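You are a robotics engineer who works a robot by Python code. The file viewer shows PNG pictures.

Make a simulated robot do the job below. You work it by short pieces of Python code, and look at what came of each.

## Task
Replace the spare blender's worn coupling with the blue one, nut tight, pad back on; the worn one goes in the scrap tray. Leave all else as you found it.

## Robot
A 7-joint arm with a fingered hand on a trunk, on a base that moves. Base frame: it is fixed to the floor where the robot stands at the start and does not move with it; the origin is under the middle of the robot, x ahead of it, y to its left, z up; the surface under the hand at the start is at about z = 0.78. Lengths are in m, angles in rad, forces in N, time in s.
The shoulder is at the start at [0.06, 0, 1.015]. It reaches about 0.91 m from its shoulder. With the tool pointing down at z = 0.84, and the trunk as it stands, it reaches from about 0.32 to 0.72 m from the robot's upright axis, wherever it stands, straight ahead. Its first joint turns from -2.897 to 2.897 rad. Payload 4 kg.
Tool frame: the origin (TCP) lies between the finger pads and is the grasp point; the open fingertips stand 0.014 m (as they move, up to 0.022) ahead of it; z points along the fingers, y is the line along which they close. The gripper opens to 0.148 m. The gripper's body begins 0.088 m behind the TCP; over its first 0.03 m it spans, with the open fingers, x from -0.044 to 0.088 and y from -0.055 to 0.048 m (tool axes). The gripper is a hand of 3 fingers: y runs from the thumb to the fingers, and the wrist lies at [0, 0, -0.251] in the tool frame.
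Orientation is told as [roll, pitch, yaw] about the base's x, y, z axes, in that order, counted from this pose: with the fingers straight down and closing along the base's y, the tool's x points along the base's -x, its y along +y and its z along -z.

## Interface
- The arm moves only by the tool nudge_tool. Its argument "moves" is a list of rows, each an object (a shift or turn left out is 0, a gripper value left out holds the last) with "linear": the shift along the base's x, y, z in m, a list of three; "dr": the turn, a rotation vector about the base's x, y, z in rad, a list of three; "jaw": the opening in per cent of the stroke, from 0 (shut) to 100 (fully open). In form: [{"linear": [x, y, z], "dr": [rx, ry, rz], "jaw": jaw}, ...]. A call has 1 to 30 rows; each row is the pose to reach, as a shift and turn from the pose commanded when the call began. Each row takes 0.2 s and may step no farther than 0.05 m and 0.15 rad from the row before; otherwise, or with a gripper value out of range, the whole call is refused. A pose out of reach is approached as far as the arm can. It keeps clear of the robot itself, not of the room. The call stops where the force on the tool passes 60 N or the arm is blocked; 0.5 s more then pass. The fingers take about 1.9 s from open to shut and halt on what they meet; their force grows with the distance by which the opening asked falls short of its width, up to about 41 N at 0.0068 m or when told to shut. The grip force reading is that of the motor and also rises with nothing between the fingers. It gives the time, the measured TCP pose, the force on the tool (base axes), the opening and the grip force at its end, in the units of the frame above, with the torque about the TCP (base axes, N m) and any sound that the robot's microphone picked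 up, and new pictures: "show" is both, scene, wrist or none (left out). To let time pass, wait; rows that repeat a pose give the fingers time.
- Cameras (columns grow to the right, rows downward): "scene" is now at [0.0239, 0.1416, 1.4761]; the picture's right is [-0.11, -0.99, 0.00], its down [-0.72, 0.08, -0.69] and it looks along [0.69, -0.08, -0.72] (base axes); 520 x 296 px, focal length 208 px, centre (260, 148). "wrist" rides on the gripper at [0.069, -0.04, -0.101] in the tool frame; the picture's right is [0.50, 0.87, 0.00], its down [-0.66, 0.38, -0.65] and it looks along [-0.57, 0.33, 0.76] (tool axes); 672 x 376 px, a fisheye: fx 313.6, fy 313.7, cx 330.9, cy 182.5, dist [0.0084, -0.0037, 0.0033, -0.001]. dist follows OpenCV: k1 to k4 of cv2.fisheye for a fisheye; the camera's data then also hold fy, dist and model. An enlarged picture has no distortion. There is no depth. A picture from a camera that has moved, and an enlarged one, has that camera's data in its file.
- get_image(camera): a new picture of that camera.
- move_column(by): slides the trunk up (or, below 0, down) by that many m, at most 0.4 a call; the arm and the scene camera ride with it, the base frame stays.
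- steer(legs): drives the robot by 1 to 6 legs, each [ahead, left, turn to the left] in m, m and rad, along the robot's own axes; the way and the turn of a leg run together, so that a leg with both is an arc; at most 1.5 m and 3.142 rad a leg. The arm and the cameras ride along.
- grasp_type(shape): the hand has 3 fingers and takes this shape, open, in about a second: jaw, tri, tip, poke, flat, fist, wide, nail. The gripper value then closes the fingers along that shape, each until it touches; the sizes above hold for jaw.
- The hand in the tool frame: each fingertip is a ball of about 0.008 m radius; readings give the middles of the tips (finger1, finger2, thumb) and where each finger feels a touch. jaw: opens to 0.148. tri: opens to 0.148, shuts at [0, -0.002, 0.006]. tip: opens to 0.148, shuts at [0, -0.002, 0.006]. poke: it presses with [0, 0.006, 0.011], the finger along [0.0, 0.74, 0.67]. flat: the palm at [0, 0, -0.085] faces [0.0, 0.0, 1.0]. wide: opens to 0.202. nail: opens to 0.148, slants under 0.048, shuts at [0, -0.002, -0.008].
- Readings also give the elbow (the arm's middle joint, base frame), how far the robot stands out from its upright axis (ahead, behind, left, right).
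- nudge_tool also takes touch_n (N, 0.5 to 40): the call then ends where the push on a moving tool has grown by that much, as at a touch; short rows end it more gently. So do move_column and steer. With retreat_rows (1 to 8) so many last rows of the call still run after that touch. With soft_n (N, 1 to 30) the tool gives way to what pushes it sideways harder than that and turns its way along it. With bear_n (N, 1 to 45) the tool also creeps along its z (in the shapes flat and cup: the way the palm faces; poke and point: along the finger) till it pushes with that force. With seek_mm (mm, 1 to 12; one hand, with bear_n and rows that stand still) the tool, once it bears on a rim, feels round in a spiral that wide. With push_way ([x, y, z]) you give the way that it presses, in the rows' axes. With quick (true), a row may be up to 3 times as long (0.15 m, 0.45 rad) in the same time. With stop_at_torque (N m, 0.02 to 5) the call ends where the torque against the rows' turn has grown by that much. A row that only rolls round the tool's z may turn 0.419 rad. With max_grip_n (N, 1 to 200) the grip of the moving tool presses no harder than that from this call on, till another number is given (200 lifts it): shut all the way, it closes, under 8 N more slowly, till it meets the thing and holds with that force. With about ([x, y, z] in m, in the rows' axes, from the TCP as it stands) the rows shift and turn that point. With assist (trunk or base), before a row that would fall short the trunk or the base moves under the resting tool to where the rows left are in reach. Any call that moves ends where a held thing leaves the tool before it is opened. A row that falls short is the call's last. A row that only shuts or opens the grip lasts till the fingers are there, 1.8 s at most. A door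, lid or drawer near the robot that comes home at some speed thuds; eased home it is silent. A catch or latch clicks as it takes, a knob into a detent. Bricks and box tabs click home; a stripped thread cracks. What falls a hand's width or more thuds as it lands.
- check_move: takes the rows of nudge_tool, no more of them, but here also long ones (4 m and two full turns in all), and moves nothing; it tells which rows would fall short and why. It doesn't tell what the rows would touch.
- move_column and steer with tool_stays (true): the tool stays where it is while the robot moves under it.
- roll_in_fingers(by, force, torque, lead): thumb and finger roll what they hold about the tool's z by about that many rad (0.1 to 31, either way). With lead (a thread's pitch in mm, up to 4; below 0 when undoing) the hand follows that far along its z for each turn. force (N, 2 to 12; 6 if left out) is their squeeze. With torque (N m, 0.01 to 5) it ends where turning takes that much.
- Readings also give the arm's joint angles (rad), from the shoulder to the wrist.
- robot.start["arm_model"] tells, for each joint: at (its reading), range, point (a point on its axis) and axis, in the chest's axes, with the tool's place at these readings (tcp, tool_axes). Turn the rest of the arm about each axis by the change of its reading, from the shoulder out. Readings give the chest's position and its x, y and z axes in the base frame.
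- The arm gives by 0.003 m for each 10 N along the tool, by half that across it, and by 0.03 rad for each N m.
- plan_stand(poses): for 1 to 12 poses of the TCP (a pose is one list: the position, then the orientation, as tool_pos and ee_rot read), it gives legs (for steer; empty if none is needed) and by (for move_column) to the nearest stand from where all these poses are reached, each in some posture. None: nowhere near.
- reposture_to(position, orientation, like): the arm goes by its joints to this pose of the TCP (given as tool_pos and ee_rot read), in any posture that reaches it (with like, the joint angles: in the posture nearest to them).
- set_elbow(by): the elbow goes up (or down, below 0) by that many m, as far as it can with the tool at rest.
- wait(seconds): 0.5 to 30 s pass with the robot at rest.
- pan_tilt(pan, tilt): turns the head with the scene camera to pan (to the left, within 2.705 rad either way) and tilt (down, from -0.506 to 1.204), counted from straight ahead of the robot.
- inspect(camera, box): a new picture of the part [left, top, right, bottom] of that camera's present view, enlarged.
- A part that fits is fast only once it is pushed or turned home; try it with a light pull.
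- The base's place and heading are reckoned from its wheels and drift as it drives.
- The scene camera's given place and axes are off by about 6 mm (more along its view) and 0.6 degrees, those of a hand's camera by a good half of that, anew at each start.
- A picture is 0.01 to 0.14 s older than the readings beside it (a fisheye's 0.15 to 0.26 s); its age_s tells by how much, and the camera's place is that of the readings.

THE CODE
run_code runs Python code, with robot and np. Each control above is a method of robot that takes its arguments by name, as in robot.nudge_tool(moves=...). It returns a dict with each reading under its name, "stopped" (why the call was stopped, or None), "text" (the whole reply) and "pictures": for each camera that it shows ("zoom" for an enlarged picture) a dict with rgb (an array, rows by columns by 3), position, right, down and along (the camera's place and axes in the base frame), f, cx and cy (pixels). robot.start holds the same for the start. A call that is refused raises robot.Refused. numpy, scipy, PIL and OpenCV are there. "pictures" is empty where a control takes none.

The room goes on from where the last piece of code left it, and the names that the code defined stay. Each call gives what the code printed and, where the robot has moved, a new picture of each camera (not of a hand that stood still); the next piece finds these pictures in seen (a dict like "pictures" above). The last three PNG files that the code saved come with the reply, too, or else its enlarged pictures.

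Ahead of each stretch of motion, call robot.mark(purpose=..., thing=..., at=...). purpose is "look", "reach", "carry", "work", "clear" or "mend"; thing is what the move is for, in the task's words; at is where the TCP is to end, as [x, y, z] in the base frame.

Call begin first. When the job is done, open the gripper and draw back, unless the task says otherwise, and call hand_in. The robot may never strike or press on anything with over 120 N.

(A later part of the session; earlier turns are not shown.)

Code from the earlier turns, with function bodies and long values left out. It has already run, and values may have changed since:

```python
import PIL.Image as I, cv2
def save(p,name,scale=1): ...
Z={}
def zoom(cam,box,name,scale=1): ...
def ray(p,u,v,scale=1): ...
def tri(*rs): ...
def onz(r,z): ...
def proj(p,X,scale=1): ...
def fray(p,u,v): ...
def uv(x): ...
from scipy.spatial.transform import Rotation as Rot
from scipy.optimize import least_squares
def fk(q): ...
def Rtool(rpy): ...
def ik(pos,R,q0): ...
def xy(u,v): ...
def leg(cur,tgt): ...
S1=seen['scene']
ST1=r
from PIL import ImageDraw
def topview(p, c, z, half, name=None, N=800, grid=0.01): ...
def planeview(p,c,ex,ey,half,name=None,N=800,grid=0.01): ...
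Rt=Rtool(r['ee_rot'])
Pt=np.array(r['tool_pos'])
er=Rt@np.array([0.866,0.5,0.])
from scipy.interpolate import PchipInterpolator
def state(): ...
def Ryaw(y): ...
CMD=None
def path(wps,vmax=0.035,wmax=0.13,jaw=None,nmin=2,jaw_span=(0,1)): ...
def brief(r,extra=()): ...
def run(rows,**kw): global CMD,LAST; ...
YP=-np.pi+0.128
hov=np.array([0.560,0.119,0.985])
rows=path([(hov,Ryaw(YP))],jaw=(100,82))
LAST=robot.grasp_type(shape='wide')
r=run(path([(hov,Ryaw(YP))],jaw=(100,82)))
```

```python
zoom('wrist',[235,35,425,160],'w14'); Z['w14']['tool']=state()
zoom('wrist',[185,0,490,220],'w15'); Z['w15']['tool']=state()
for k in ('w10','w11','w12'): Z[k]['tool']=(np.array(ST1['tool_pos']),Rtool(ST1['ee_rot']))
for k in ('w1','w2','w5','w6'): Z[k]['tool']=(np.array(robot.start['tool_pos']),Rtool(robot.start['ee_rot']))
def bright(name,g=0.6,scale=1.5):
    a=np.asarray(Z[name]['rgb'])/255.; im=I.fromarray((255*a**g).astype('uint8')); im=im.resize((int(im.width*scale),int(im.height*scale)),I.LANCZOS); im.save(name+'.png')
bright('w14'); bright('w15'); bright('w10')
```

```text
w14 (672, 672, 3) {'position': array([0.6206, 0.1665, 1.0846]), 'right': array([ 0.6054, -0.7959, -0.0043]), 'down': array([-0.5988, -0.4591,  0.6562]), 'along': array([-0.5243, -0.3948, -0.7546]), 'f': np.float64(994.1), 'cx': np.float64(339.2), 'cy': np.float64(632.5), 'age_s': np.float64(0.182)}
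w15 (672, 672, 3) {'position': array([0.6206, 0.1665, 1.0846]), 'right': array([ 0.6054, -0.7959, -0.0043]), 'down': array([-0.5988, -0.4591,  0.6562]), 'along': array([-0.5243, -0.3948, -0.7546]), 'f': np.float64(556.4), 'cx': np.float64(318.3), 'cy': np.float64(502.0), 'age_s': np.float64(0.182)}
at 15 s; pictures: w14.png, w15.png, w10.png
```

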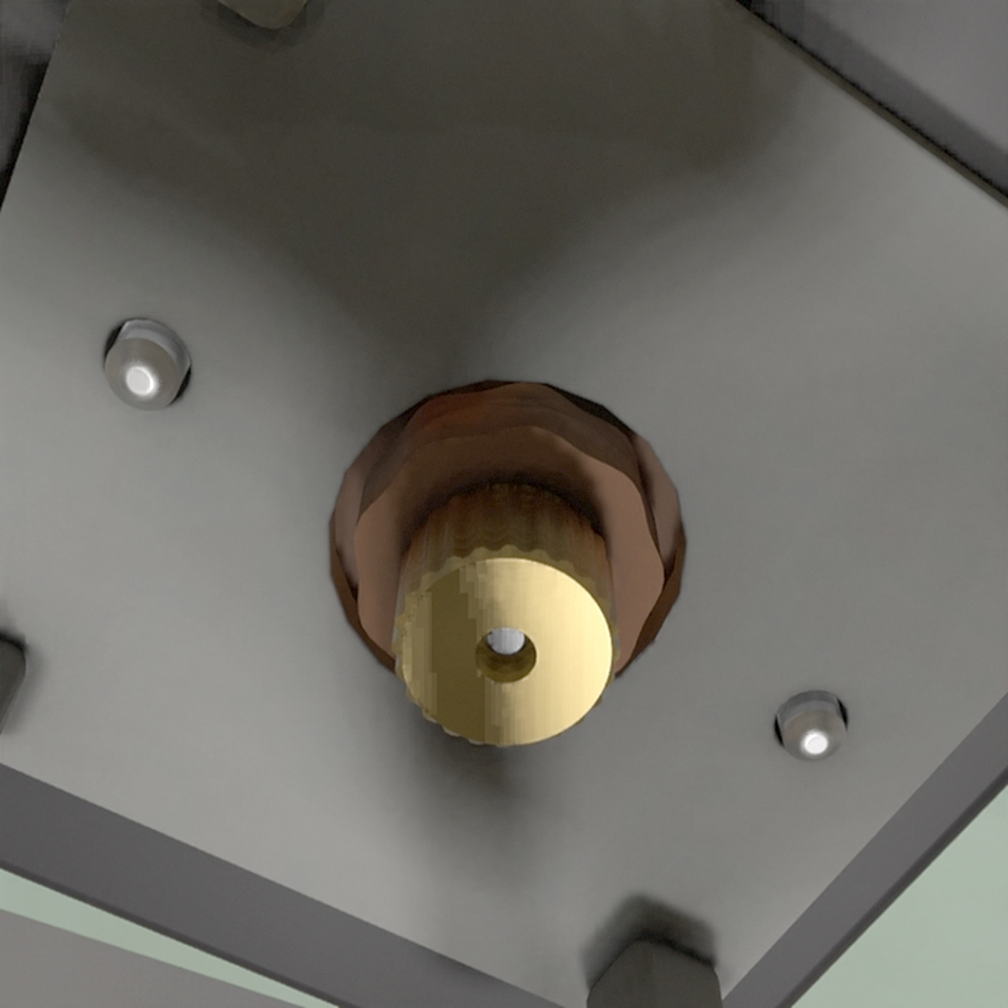

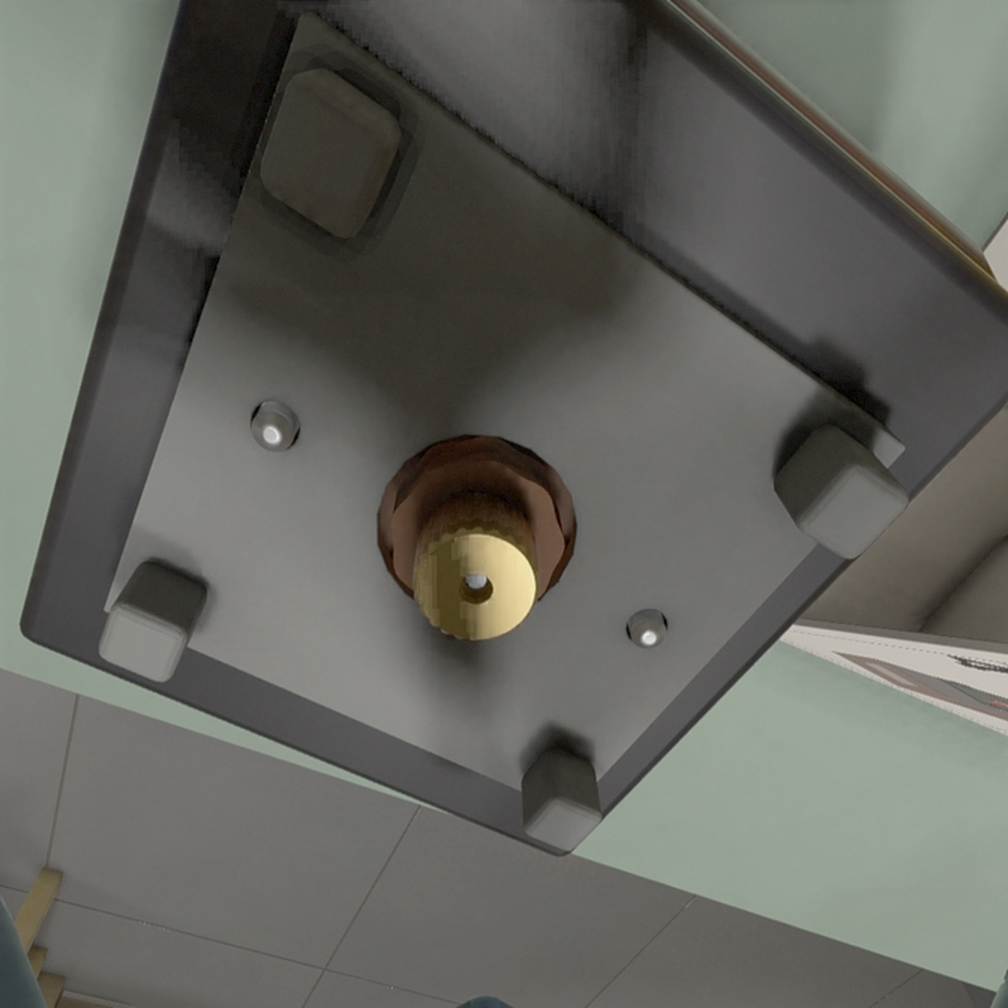

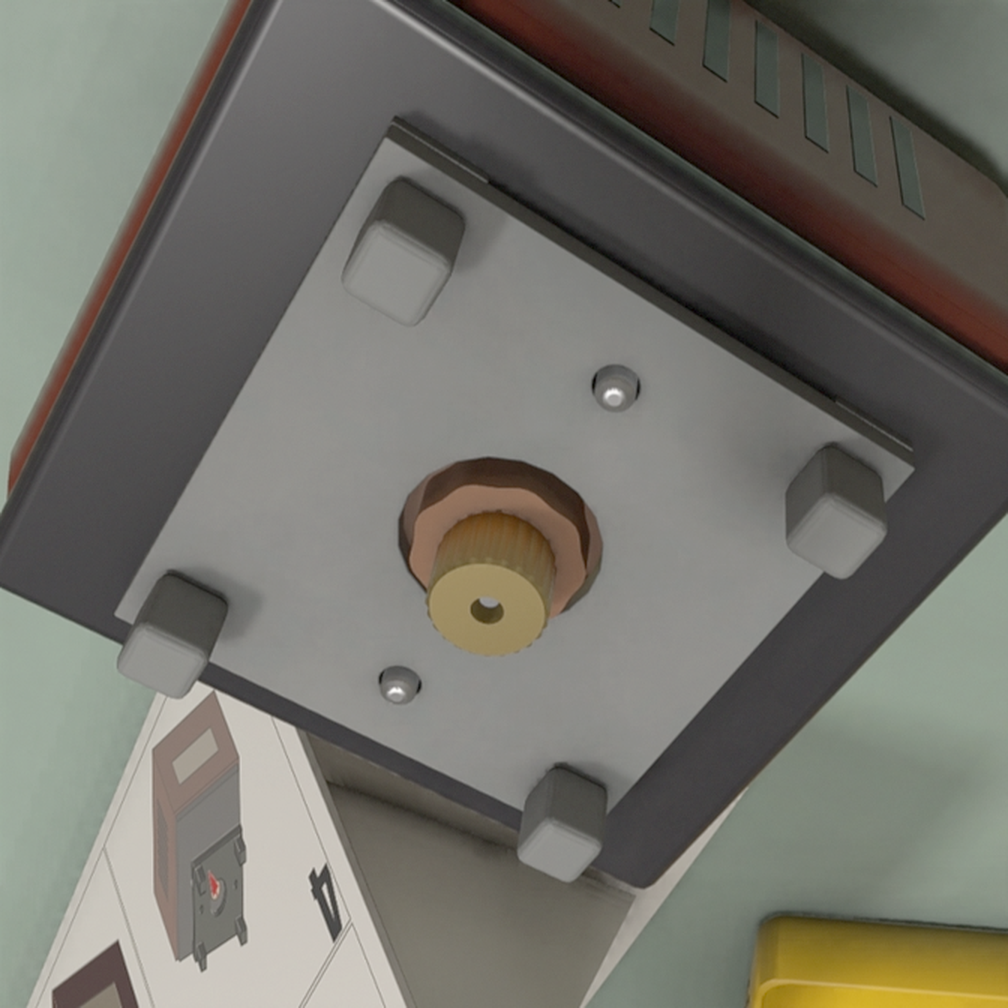

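```python
OBS=[] # (view,scale,point,u,v,sigma_px)
def ob(view,scale,sig=1.0,**pts):
    for k,(u,v) in pts.items(): OBS.append((view,scale,k,u,v,sig))
ob('w12',1,nut=(319.5,446),pinN=(506,133),pinF=(185,571))
ob('w10',1.5,cNR=(386,137),cNL=(914,467),cFR=(115,613))
ob('w14',1.5,nut=(506,655),pinN=(140,381),pinF=(815,744))
ob('w15',1.5,cFL=(905,448),cNR=(104,609),cNL=(303,12))
ob('s9',2,nut=(522,214),pinF=(491,151),pinN=(538,377),cNL=(332,441),cFL=(290,120))
ob('s11',2,b1=(516,254),b2=(472,250),b3=(465,288),b4=(510,292))
ob('w11',1,b1=(308,403),b2=(339,439),b3=(393,405),b4=(362,369))
ob('w1',1,nut=(321,378),pinF=(103,238),pinN=(499,360))
ob('w5',1,cNR=(499,291),pinN=(209,494))
ob('w6',1,cFR=(459,126),cFL=(145,585),pinF=(391,428))
ob('s1',2,nut=(456,239),pinF=(600,260),pinN=(312,308),cNL=(228,193),cNR=(281,471),cFR=(706,397))
ob('w2',1,b2=(290,345),b3=(312,355),b4=(334,339),b1=(312,326),sig=3)
OLD={'w1','w2','w5','w6','s1'}
SAMEZ=[['cNR','cNL','cFR','cFL'],['pinN','pinF'],['b1','b2','b3','b4']]
EXTRA=[]
def corr(p,m):
    A=np.array([p['right'],p['down'],p['along']]).T
    A2=A@Rot.from_rotvec(m[3:]).as_matrix(); q=dict(p)
    q['position']=np.array(p['position'])+A@m[:3]; q['right'],q['down'],q['along']=A2.T
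    return q
MW=np.zeros(6); MS=np.zeros(6); PT={}
def ba(verbose=True,sv=(0.0003,0.001)):
    global MW,MS,PT
    names=sorted({o[2] for o in OBS}); 
    key=lambda v: (v[0],)+tuple(np.round(Z[v]['position'],4))
    keys=sorted({key(o[0]) for o in OBS})
    x0=[]
    for n in names:
        rs=[ray(Z[o[0]],o[3],o[4],o[1]) for o in OBS if o[2]==n and o[0] not in OLD]
        x0.append(PT[n] if n in PT else (tri(*rs)[0] if len(rs)>1 else onz(rs[0],0.91)))
    x0=np.r_[MW,MS,np.zeros(3),np.zeros(6*len(keys)),np.ravel(x0)]; k0=15+6*len(keys)
    def f(x,rep=False):
        P=dict(zip(names,x[k0:].reshape(-1,3))); res=[]; cams={}
        for v,sc,n,u,w,sig in OBS:
            if v not in cams:
                i=15+6*keys.index(key(v)); cams[v]=corr(Z[v],(x[:6] if v[0]=='w' else x[6:12])+x[i:i+6])
            X=P[n]
            if v in OLD: X=Rot.from_rotvec([0,0,x[14]]).apply(X-[0.56,0.12,0])+[0.56+x[12],0.12+x[13],0]
            e=(proj(cams[v],X,sc)-[u,w])/sc; res+=list(e/sig)
            if rep and np.abs(e).max()>1.5: print('  res',v,n,e)
        for g in SAMEZ:
            g=[n for n in g if n in P]
            for n in g: res.append((P[n][2]-np.mean([P[m][2] for m in g]))/0.0002)
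        for ex in EXTRA: res+=list(ex(P,x[:6]))
        res+=list(x[:3]/0.003)+list(x[3:6]/0.005)+list(x[6:9]/0.006)+list(x[9:12]/0.01)+list(x[12:15]/0.03)
        res+=list((x[15:k0].reshape(-1,6)/([sv[0]]*3+[sv[1]]*3)).ravel())
        return np.array(res)
    s=least_squares(f,x0,x_scale=0.001); x=s.x; MW=x[:6]; MS=x[6:12]; PT=dict(zip(names,x[k0:].reshape(-1,3)))
    sd=np.sqrt(np.diag(np.linalg.inv(s.jac.T@s.jac)))
    if verbose:
        f(x,True); print('cost',s.cost,'MW',MW,'sd',sd[:6],'\nMS',MS,'drift',x[12:15])
        for i,n in enumerate(names): print(n,PT[n],sd[k0+3*i:k0+3*i+3])
ba()
```

```text
res w1 pinF [0.431  3.7008]
  res w1 pinN [0.0641 3.8198]
  res w5 pinN [ 0.1354 -2.7693]
  res w6 pinF [-0.756  -2.7512]
  res w2 b2 [-2.414  0.241]
  res w2 b3 [2.7991 0.1894]
  res w2 b1 [-3.5969  2.4169]
cost 41.20627737813623 MW [-0.0025 -0.0035 -0.0017  0.0003 -0.0029 -0.0009] sd [0.0008 0.002  0.0021 0.0021 0.003  0.0034] 
MS [ 0.0003 -0.002  -0.0038 -0.0021  0.0078  0.0025] drift [-0.002  -0.0062 -0.0123]
b1 [0.8277 0.2384 0.7967] [0.0018 0.0016 0.0033]
b2 [0.8407 0.2377 0.7966] [0.0018 0.0017 0.0033]
b3 [0.841  0.2499 0.7966] [0.0019 0.0017 0.0033]
b4 [0.8281 0.2505 0.7967] [0.0018 0.0016 0.0033]
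cFL [0.6226 0.0651 0.9167] [0.001  0.0009 0.003 ]
cFR [0.5045 0.0505 0.9168] [0.0007 0.0007 0.003 ]
cNL [0.6069 0.1937 0.9166] [0.0008 0.0007 0.003 ]
cNR [0.4882 0.179  0.9168] [0.0004 0.0004 0.003 ]
nut [0.5556 0.122  0.94  ] [0.0006 0.0006 0.003 ]
pinF [0.5611 0.0763 0.9214] [0.0007 0.0007 0.003 ]
pinN [0.5496 0.1675 0.9211] [0.0006 0.0005 0.003 ]
at 15 s; pictures: none, as the robot has not moved
```

```python
OBS[:]=[o for o in OBS if not (o[0]=='w1' and o[2].startswith('pin')) and o[0]!='w2']
ba()
C=(PT['pinF']+PT['pinN'])/2; d=PT['pinF']-PT['pinN']; YP=-np.pi+np.arctan2(d[0],-d[1]); print(C,YP)
ty=Ryaw(YP)[:,1]
G=C+0.002*ty
CMD=None
r=run(path([(np.r_[G[:2],0.955],Ryaw(YP)),(np.r_[G[:2],0.930],Ryaw(YP))],vmax=0.018,jaw=(82,77.5)))
r=run(path([(np.r_[G[:2],0.913],Ryaw(YP))],vmax=0.003),touch_n=3)
```

```text
cost 15.644546394338517 MW [-0.0028 -0.0032 -0.0016  0.0013 -0.0021 -0.0003] sd [0.0009 0.0021 0.0022 0.0023 0.0031 0.0034] 
MS [ 0.0003 -0.0019 -0.0034 -0.002   0.0081  0.0027] drift [-0.0023 -0.0068 -0.0139]
b1 [0.8274 0.2386 0.7975] [0.0024 0.0017 0.004 ]
b2 [0.8403 0.238  0.7975] [0.0025 0.0017 0.004 ]
b3 [0.8404 0.2502 0.7975] [0.0025 0.0017 0.004 ]
b4 [0.8276 0.2507 0.7976] [0.0024 0.0017 0.004 ]
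cFL [0.6223 0.0653 0.9168] [0.001  0.0009 0.0031]
cFR [0.5046 0.0506 0.9169] [0.0007 0.0008 0.0031]
cNL [0.6068 0.1938 0.9168] [0.0009 0.0007 0.0031]
cNR [0.4881 0.1791 0.9169] [0.0004 0.0005 0.0031]
nut [0.5555 0.1221 0.9401] [0.0006 0.0006 0.003 ]
pinF [0.561  0.0766 0.9219] [0.0007 0.0008 0.0031]
pinN [0.5496 0.1677 0.9216] [0.0006 0.0005 0.0031]
[0.5553 0.1221 0.9218] -3.0165238737790814
time_s 16.7
stopped None
tool_pos [0.5564, 0.1198, 0.9298]
ee_rot [0.0, 0.006, -3.017]
wrist_force [0.4, -0.5, -0.3]
moment [-0.02, -0.02, 0.0]
grip_width 0.1493
grasp_force 0.0
fingertips [[0.0754, 0.0436, 0.0042], [-0.0747, 0.0427, 0.0037], [0.0007, -0.0869, 0.0035]]
joint angles [-0.141, 0.442, -0.377, 1.663, 0.185, 1.073, -0.204]
joints allow a turn about the tool's z of [3.84, -3.665]
time_s 18.6
stopped stopped in row 6: the force on the tool changed by as much as was asked; the commanded pose now lies on the row's line, as far along as the tool got
tool_pos [0.5578, 0.1208, 0.9213]
ee_rot [0.002, 0.004, -3.017]
wrist_force [0.8, -0.9, 0.8]
moment [-0.03, 0.03, 0.02]
grip_width 0.1572
grasp_force 0.0
fingertips [[0.0754, 0.0431, 0.0028], [-0.0748, 0.0428, 0.0031], [0.0, -0.0871, 0.0029]]
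joint angles [-0.138, 0.452, -0.374, 1.681, 0.19, 1.045, -0.208]
touch [[0.0753, 0.0436, 0.0107], [-0.0746, 0.0438, 0.0098], [0.0001, -0.0871, 0.0109]]
joints allow a turn about the tool's z of [3.84, -3.665]
stopped in row 6 the force on the tool changed by as much as was asked; the commanded pose now lies on the row's line, as far along as the tool got
at 19 s; pictures: scene, wrist
```

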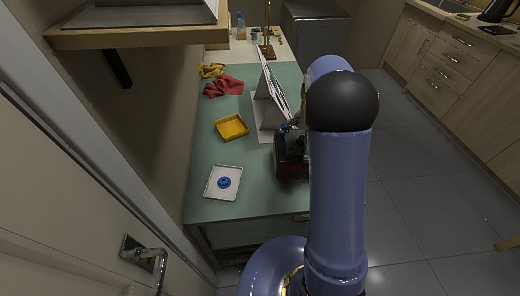

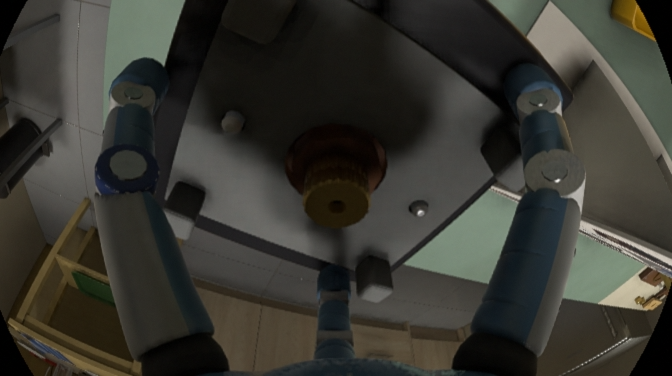

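```python
def wz(box,name,g=0.6,scale=1.5):
    r=robot.inspect(camera='wrist',box=box); Z[name]=r['pictures']['zoom']; Z[name]['tool']=state(); bright(name,g,scale)
wz([205,85,445,250],'w16',0.5)
wz([290,230,400,320],'w17',0.5)
wz([60,20,250,210],'w18',0.5)
```

```text
at 19 s; pictures: w16.png, w17.png, w18.png
```

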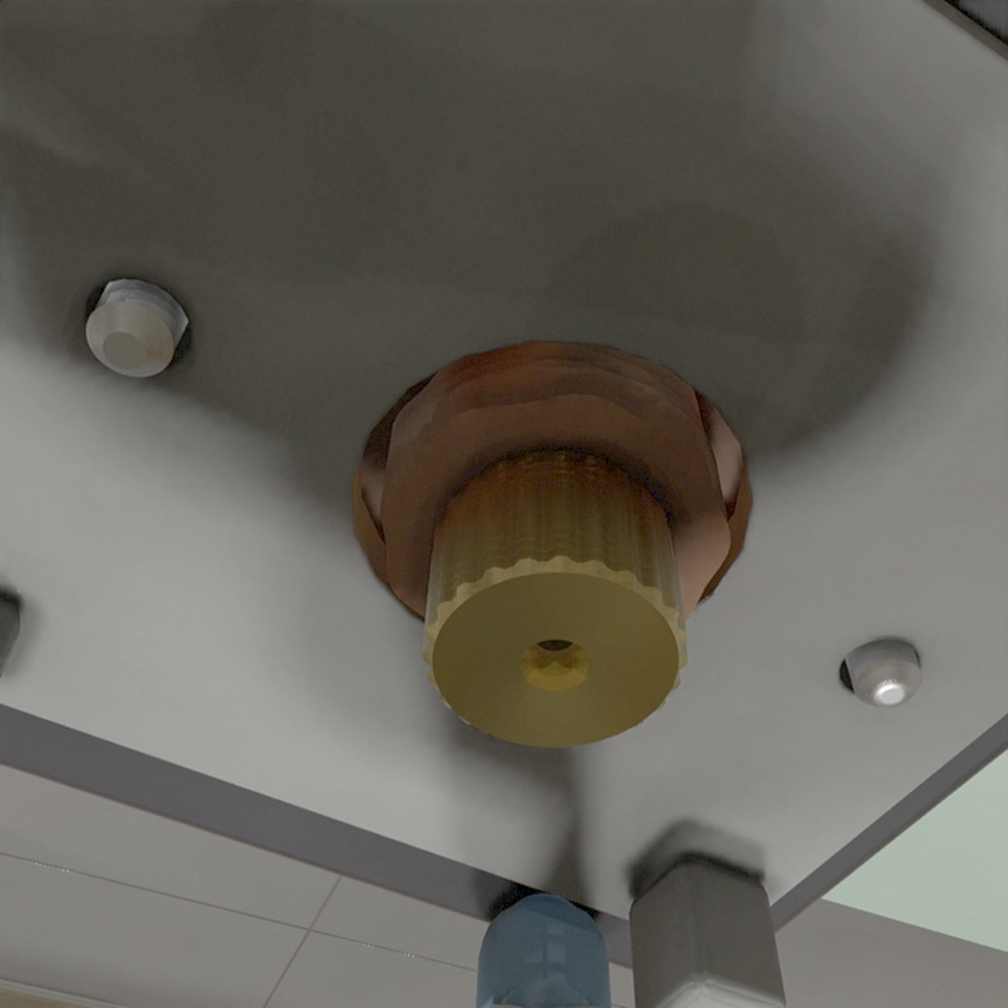

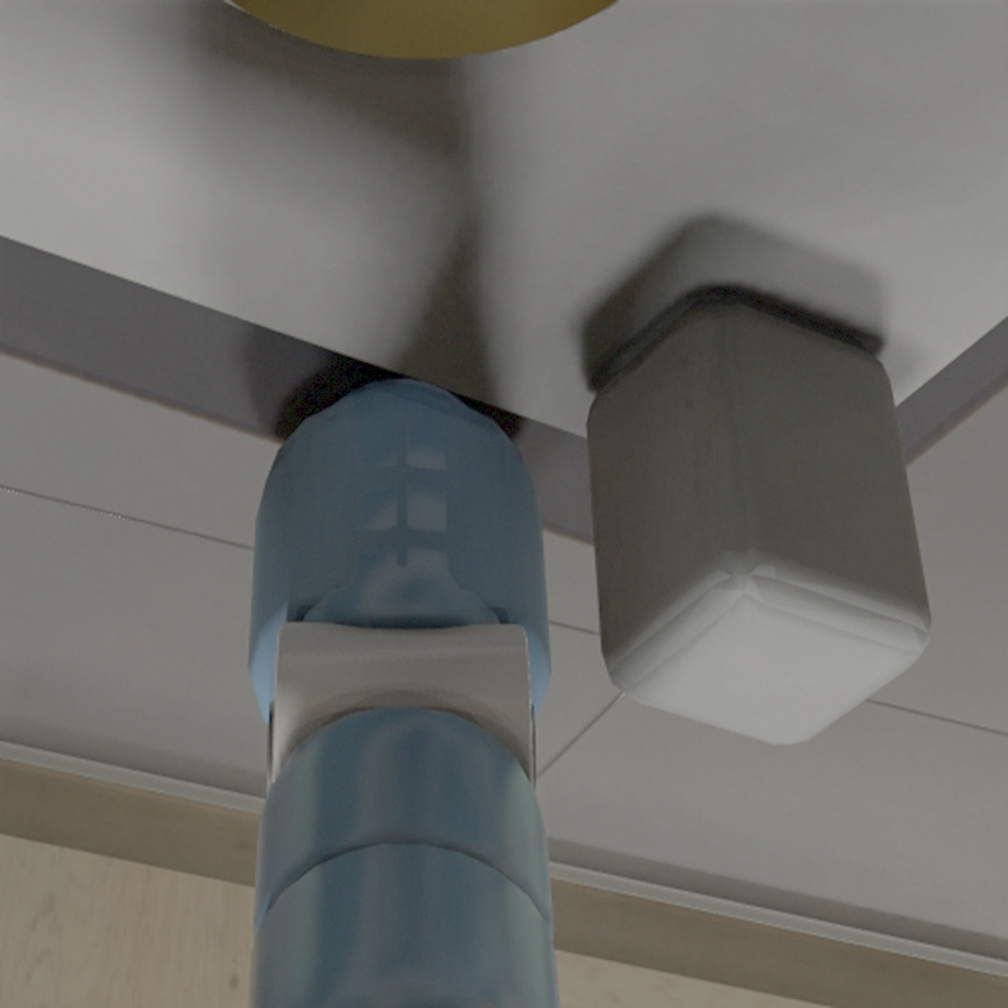

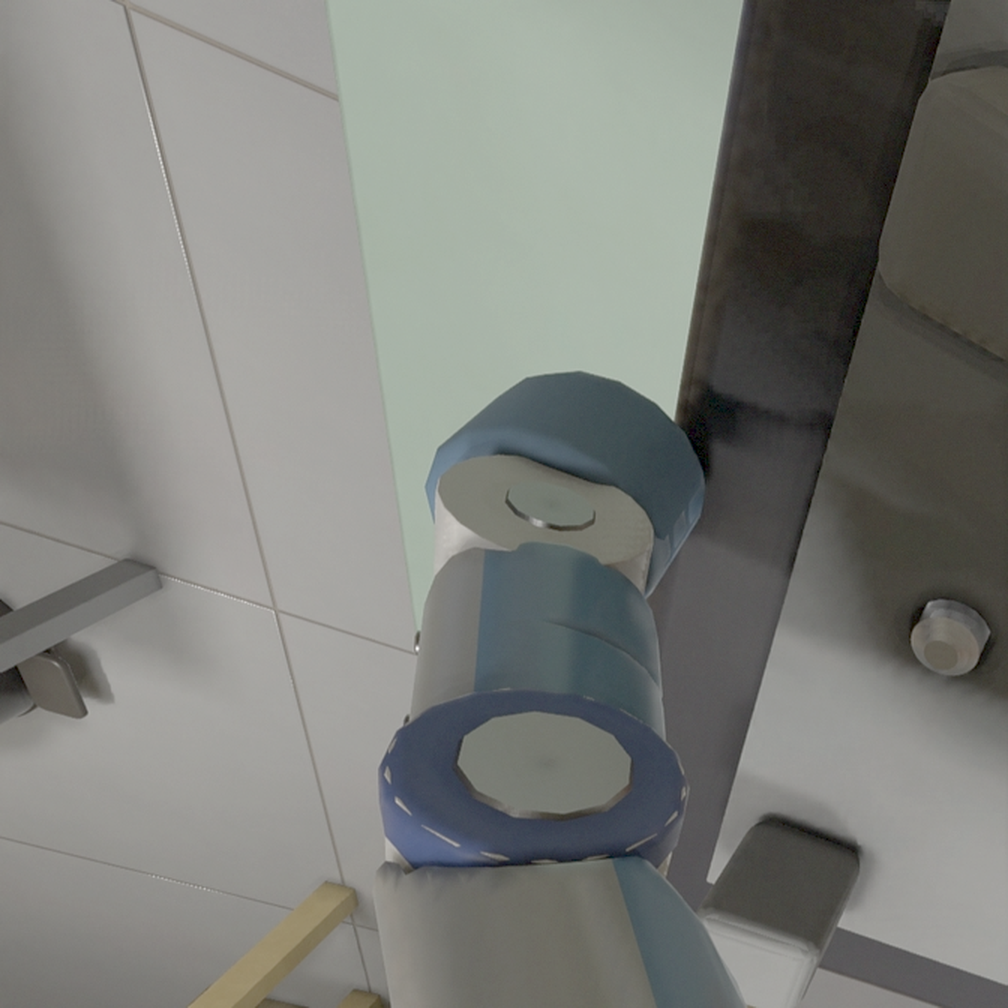

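```python
ob('w16',1.5,nut=(556,666),pinN=(125,350),pinF=(890,693))
ob('w18',1.5,cNR=(708,882),pinN=(942,656))
ob('w10',1.5,cNRb=(395,117))
ob('s9',2,cNLb=(332,457)); ob('w10',1.5,cNLb=(912,446))
ob('w5',1,cNRb=(485,247))
PT['cNRb']=PT['cNR']-[0,0,0.009]
def ex1(P,m):
    out=list((P['cNRb'][:2]-P['cNR'][:2])/0.0002)+list((P['cNLb'][:2]-P['cNL'][:2])/0.0002)+[(P['cNRb'][2]-0.9106)/0.0006,(P['cNLb'][2]-0.9106)/0.0006]
    p,R=Z['w17']['tool']; q=corr(Z['w17'],m); tip=p+R@np.array([-0.0748,0.0428,0.0031])
    out.append((proj(q,tip,1.5)[0]-402)/6)
    return out
EXTRA[:]=[ex1]
ba()
C=(PT['pinF']+PT['pinN'])/2; d=PT['pinF']-PT['pinN']; YP=-np.pi+np.arctan2(d[0],-d[1]); print(C,YP,np.linalg.norm(d))
p,R=state(); print('C in tool',R.T@(C-p))
```

```text
res w5 cNRb [-1.532   1.4649]
cost 32.03201289087169 MW [-0.0025 -0.0016 -0.0037  0.0004  0.     -0.0039] sd [0.0007 0.0006 0.0008 0.0019 0.0029 0.0032] 
MS [ 0.0005 -0.002  -0.0059 -0.0001  0.0068 -0.0006] drift [-0.0044 -0.0056 -0.0132]
b1 [0.8279 0.2393 0.8002] [0.0017 0.0016 0.0016]
b2 [0.8409 0.2387 0.8002] [0.0018 0.0017 0.0016]
b3 [0.8409 0.2509 0.8002] [0.0018 0.0017 0.0016]
b4 [0.8281 0.2514 0.8003] [0.0017 0.0016 0.0016]
cFL [0.6235 0.0654 0.9199] [0.0006 0.0008 0.0006]
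cFR [0.5058 0.0502 0.92  ] [0.0006 0.0005 0.0006]
cNL [0.6073 0.1938 0.9198] [0.0006 0.0007 0.0006]
cNLb [0.6073 0.1938 0.9111] [0.0006 0.0007 0.0005]
cNR [0.4888 0.1785 0.92  ] [0.0004 0.0004 0.0005]
cNRb [0.4885 0.1785 0.9101] [0.0004 0.0004 0.0005]
nut [0.5564 0.1219 0.9432] [0.0004 0.0005 0.0005]
pinF [0.5622 0.0764 0.9249] [0.0005 0.0006 0.0005]
pinN [0.5503 0.1675 0.9247] [0.0004 0.0005 0.0005]
[0.5563 0.1219 0.9248] -3.0115750529305463 0.0918067164123975
C in tool [-0.0014 -0.0013 -0.0035]
at 19 s; pictures: none, as the robot has not moved
```

```python
Ry=Ryaw(YP); RP=Rot.from_rotvec(0.011*Ry[:,0]).as_matrix()@Ry
G=C+0.002*Ry[:,1]
p,R=state(); CMD=None
dr=Rot.from_matrix(RP@R.T).as_rotvec(); dxy=G[:2]-p[:2]
rows=[]
for a,dz,j in [(0.6,0.0025,75),(1,0.0045,72),(1,0.0057,68),(1,0.0057,62),(1,0.0057,55),(1,0.0057,55)]:
    rows.append({'linear':[float(dxy[0]*a),float(dxy[1]*a),dz],'dr':[float(x*a) for x in dr],'jaw':j})
r=run(rows,max_grip_n=25)
```

```text
time_s 20.3
stopped None
tool_pos [0.5566, 0.1214, 0.925]
ee_rot [-0.009, -0.003, -3.008]
wrist_force [6.4, 3.4, 0.9]
moment [-0.18, 0.22, -0.14]
grip_width 0.1393
grasp_force 25.4
fingertips [[0.0667, 0.0375, 0.0071], [-0.0631, 0.0363, 0.0088], [-0.0003, -0.0713, 0.0094]]
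joint angles [-0.14, 0.454, -0.375, 1.662, 0.18, 1.072, -0.208]
mean force [6.68, 2.85, 1.62]
touch [[0.0618, 0.0377, 0.0047], [-0.0582, 0.0378, 0.0082], [0.0007, -0.0668, 0.0068]]
joints allow a turn about the tool's z of [3.84, -3.665]
at 20 s; pictures: scene, wrist
```

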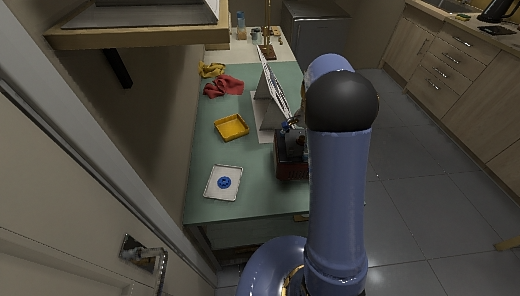

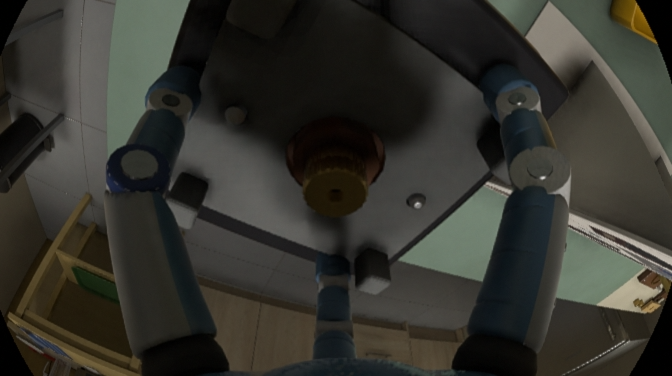

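```python
wz([205,85,445,250],'w19',0.5)
PADGRIP0=dict(LAST)
robot.mark(purpose="carry",thing="the pad",at=[0.675,0.305,0.796])
CMD=None
rows=[{'linear':[0.0012,0.0006,z]} for z in (0.001,0.003,0.006,0.010,0.015,0.022,0.032,0.043,0.05)]
r=run(rows)
wz([205,55,445,250],'w20',0.5)
```

```text
time_s 22.4
stopped None
tool_pos [0.555, 0.1196, 0.9759]
ee_rot [-0.01, -0.001, -3.008]
wrist_force [-0.3, -0.1, -1.9]
moment [0.01, 0.01, 0.0]
grip_width 0.1394
grasp_force 24.8
fingertips [[0.0667, 0.0375, 0.0071], [-0.0633, 0.0368, 0.009], [-0.0002, -0.071, 0.0098]]
joint angles [-0.141, 0.4, -0.382, 1.573, 0.154, 1.21, -0.187]
touch [[0.0609, 0.0372, 0.0055], [-0.0578, 0.0376, 0.0069], [-0.0004, -0.0662, 0.0074]]
joints allow a turn about the tool's z of [3.84, -2.967]
at 22 s; pictures: scene, wrist, w19.png, w20.png
```

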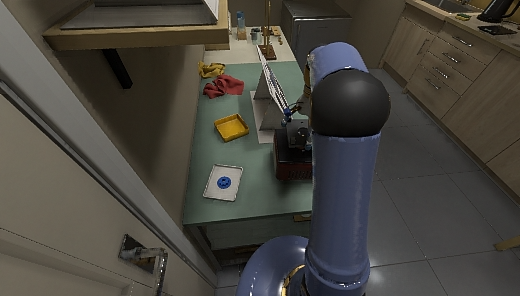

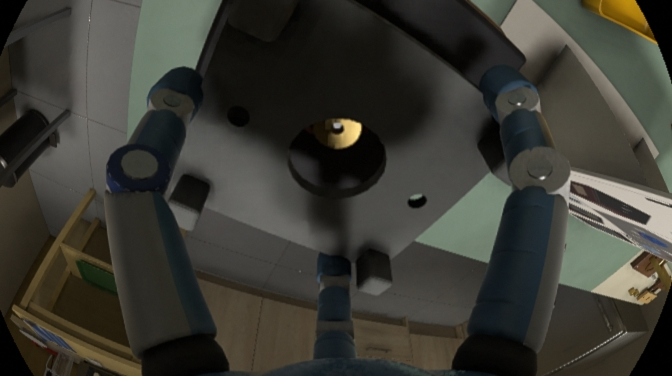

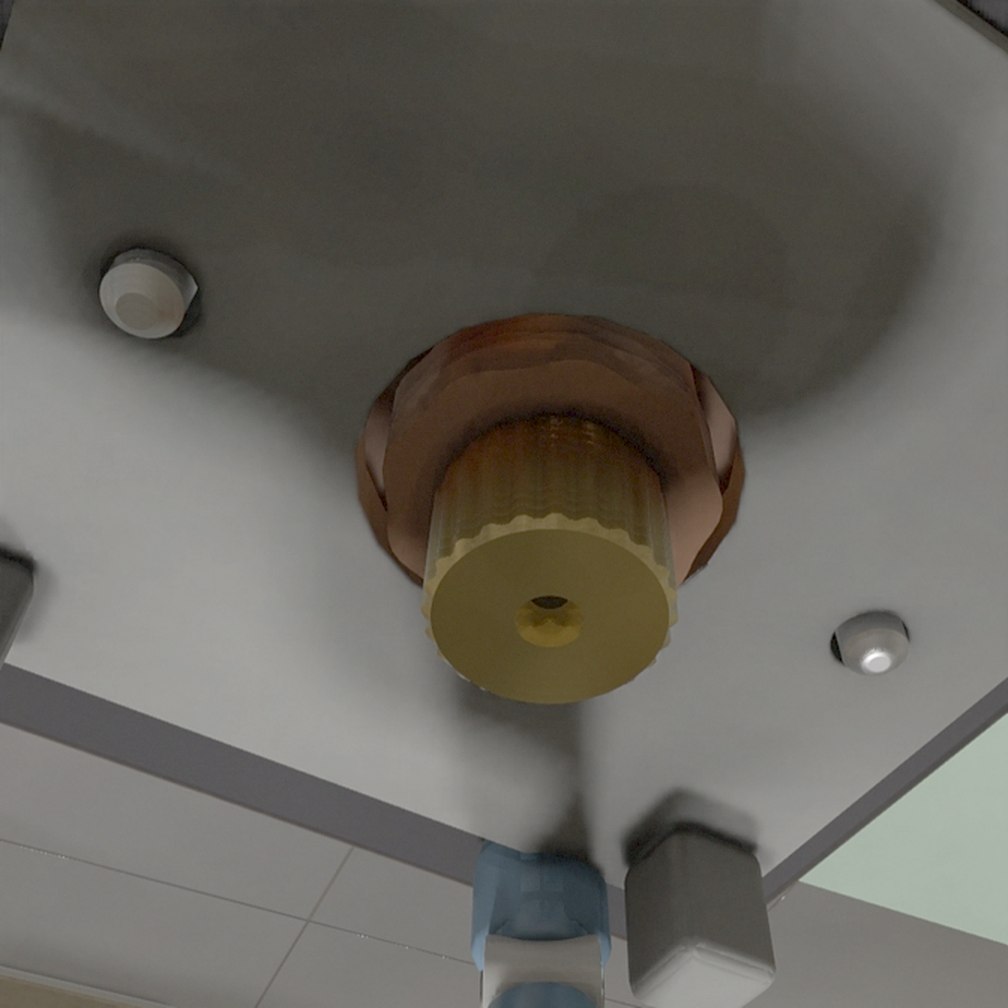

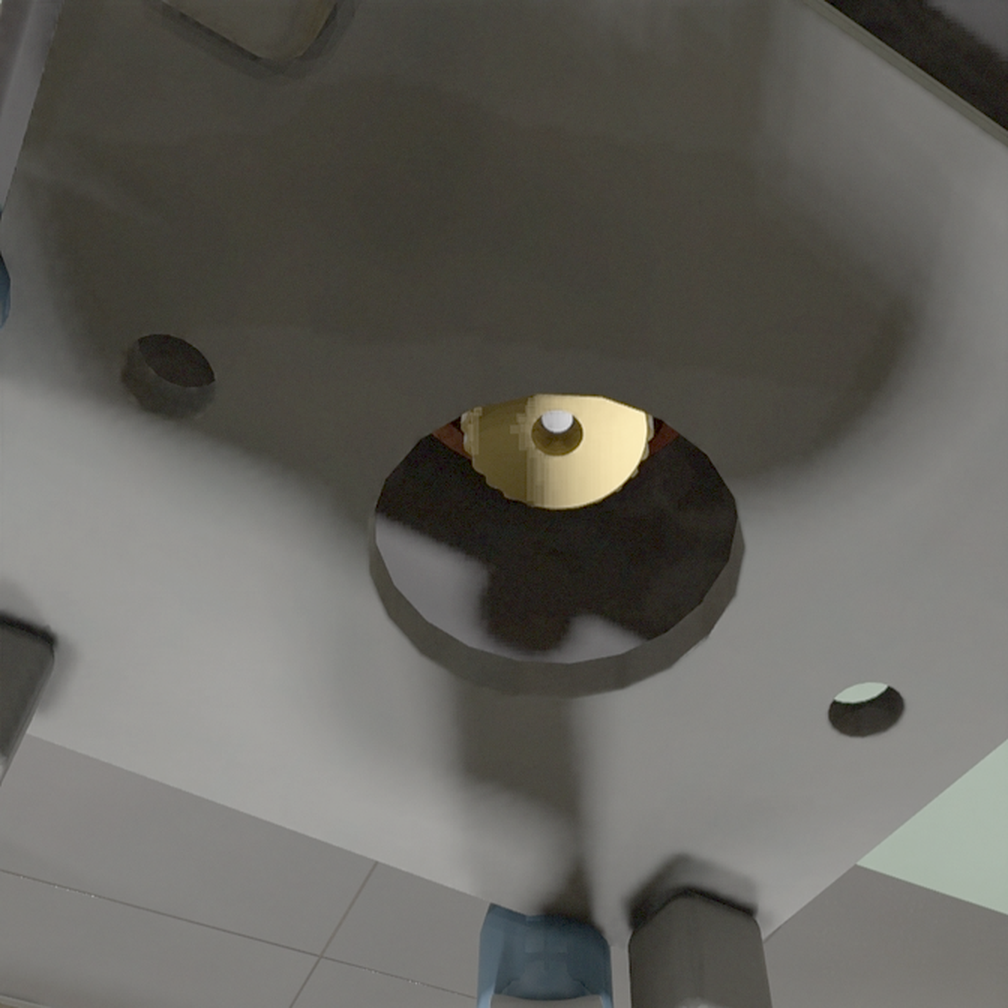

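```python
ob('w19',1.5,nut=(549,622),pinN=(139,313),pinF=(877,661))
ob('w20',1.5,nut=(557,433))
ba(False); print(PT['nut'],PT['pinN'],PT['pinF'],MW)
q=corr(S1,MS)
for a in [(185,224),(364,205)]: print('edge',onz(ray(q,*a),0.78))
q=corr(Z['s10'],MS)
for n,a,z in [('dish',(522,540),0.793),('dish',(564,355),0.793),('blender',(770,330),0.905),('blender bottom',(755,420),0.783)]: print(n,onz(ray(q,*a,2),z))
PADSET=np.array([0.672,0.298])
rows=path([([0.60,0.215,0.98],RP),([0.665,0.295,0.95],RP),(np.r_[PADSET,0.89],RP),(np.r_[PADSET,0.806],RP)],vmax=0.03)
print(robot.check_move(moves=rows)['text'])
```

```text
[0.5565 0.1216 0.9432] [0.5503 0.1672 0.9247] [0.5624 0.0761 0.9249] [-0.0028 -0.0018 -0.0038 -0.0003  0.0007 -0.0042]
edge [0.9327 0.4173 0.78  ]
edge [0.3137 0.2779 0.78  ]
dish [0.7775 0.32   0.793 ]
dish [0.7748 0.1738 0.793 ]
blender [0.6327 0.2201 0.905 ]
blender bottom [0.6347 0.2067 0.783 ]
every row is in reach
fingertips at the last pose, as now bent (base frame): [[0.741, 0.268, 0.8], [0.612, 0.251, 0.798], [0.661, 0.366, 0.8]]
at 22 s; pictures: scene, wrist
```

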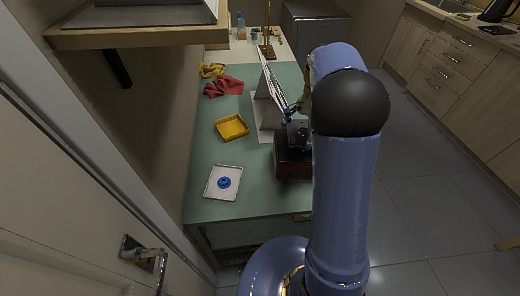

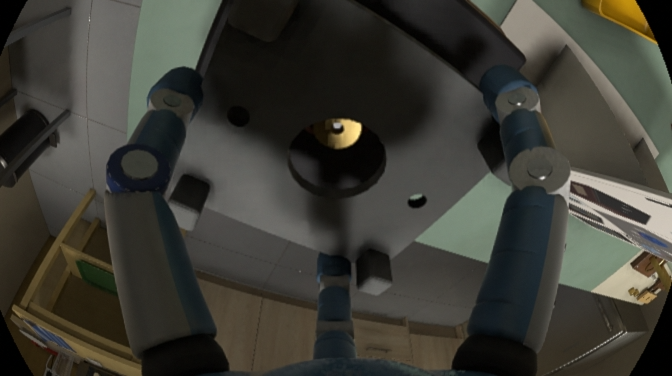

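```python
PADSET=np.array([0.677,0.307]); CMD=None
r=run(path([([0.60,0.22,0.98],RP),([0.670,0.304,0.955],RP),(np.r_[PADSET,0.89],RP),(np.r_[PADSET,0.806],RP)],vmax=0.03))
r=run(path([(np.r_[PADSET,0.788],RP)],vmax=0.003),touch_n=3)
```

```text
time_s 25.7
stopped None
tool_pos [0.6774, 0.3062, 0.8059]
ee_rot [-0.012, -0.001, -3.008]
wrist_force [-0.6, -0.4, -1.6]
moment [0.02, 0.02, 0.01]
grip_width 0.1394
grasp_force 24.4
fingertips [[0.0658, 0.0365, 0.0078], [-0.0633, 0.0368, 0.009], [0.0002, -0.0692, 0.0094]]
joint angles [-0.422, 0.314, -0.155, 2.334, 0.106, 0.511, 0.264]
touch [[0.0619, 0.0376, 0.0049], [-0.0587, 0.037, 0.0068], [-0.001, -0.0652, 0.0068]]
joints allow a turn about the tool's z of [3.665, -4.363]
time_s 27.4
stopped stopped in row 6: the force on the tool changed by as much as was asked; the commanded pose now lies on the row's line, as far along as the tool got
tool_pos [0.6779, 0.3063, 0.7965]
ee_rot [-0.01, -0.003, -3.008]
wrist_force [0.2, 0.0, -0.4]
moment [-0.01, 0.0, 0.01]
grip_width 0.1394
grasp_force 25.2
fingertips [[0.0658, 0.0365, 0.0078], [-0.063, 0.0374, 0.0083], [0.0002, -0.0692, 0.0094]]
joint angles [-0.419, 0.344, -0.147, 2.337, 0.113, 0.476, 0.26]
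touch [[0.0614, 0.0379, 0.0042], [-0.059, 0.0371, 0.0075], [0.0006, -0.0654, 0.0072]]
joints allow a turn about the tool's z of [3.665, -4.363]
stopped in row 6 the force on the tool changed by as much as was asked; the commanded pose now lies on the row's line, as far along as the tool got
at 27 s; pictures: scene, wrist
```

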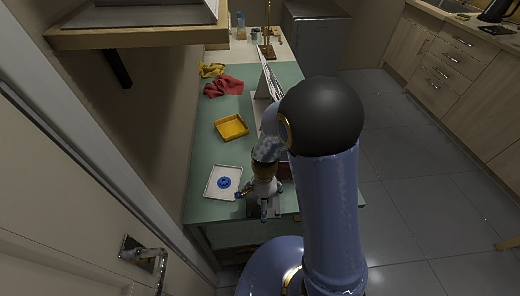

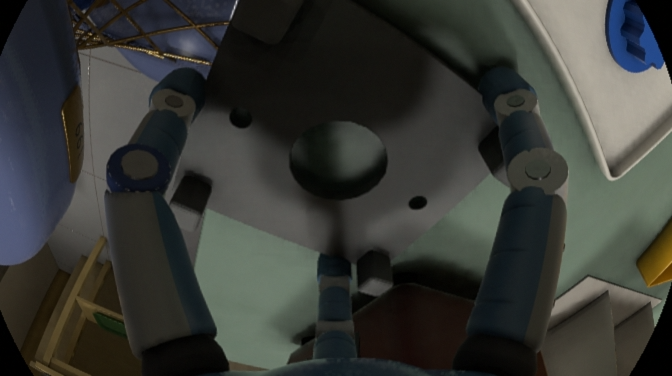

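```python
PADREL=dict(LAST); wz([205,55,445,250],'w21',0.5)
robot.mark(purpose="clear",thing="the pad",at=[0.677,0.307,0.85])
CMD=None
rows=[{'jaw':72},{'jaw':78},{'linear':[0,0,0.008],'jaw':78},{'linear':[0,0,0.03]},{'linear':[0,0,0.055]},{'linear':[0,0,0.07]}]
r=run(rows)
robot.mark(purpose="reach",thing="the nut",at=[0.5565,0.1216,0.947])
LAST=robot.grasp_type(shape='tip'); brief(LAST)
wz([520,0,672,120],'w22',0.7)
wz([205,0,445,200],'w23',0.5)
```

```text
time_s 29.8
stopped None
tool_pos [0.6773, 0.3085, 0.8666]
ee_rot [-0.01, 0.001, -3.008]
wrist_force [-1.0, -0.2, 0.0]
moment [0.01, 0.0, -0.01]
grip_width 0.1583
grasp_force 0.0
fingertips [[0.0747, 0.0428, 0.0028], [-0.0751, 0.0426, 0.0037], [0.0001, -0.087, 0.0045]]
joint angles [-0.447, 0.154, -0.175, 2.295, 0.049, 0.705, 0.319]
joints allow a turn about the tool's z of [2.793, -3.491]
time_s 30.7
stopped None
tool_pos [0.6778, 0.3081, 0.8662]
ee_rot [-0.012, -0.001, -3.008]
wrist_force [0.5, -1.0, -0.5]
moment [0.01, 0.0, -0.02]
grip_width 0.1477
grasp_force 0.0
fingertips [[0.0712, 0.041, 0.0063], [-0.0719, 0.0408, 0.0059], [0.0002, -0.0816, 0.0066]]
joint angles [-0.447, 0.155, -0.175, 2.293, 0.047, 0.707, 0.319]
at 31 s; pictures: scene, wrist, w21.png, w22.png, w23.png
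```

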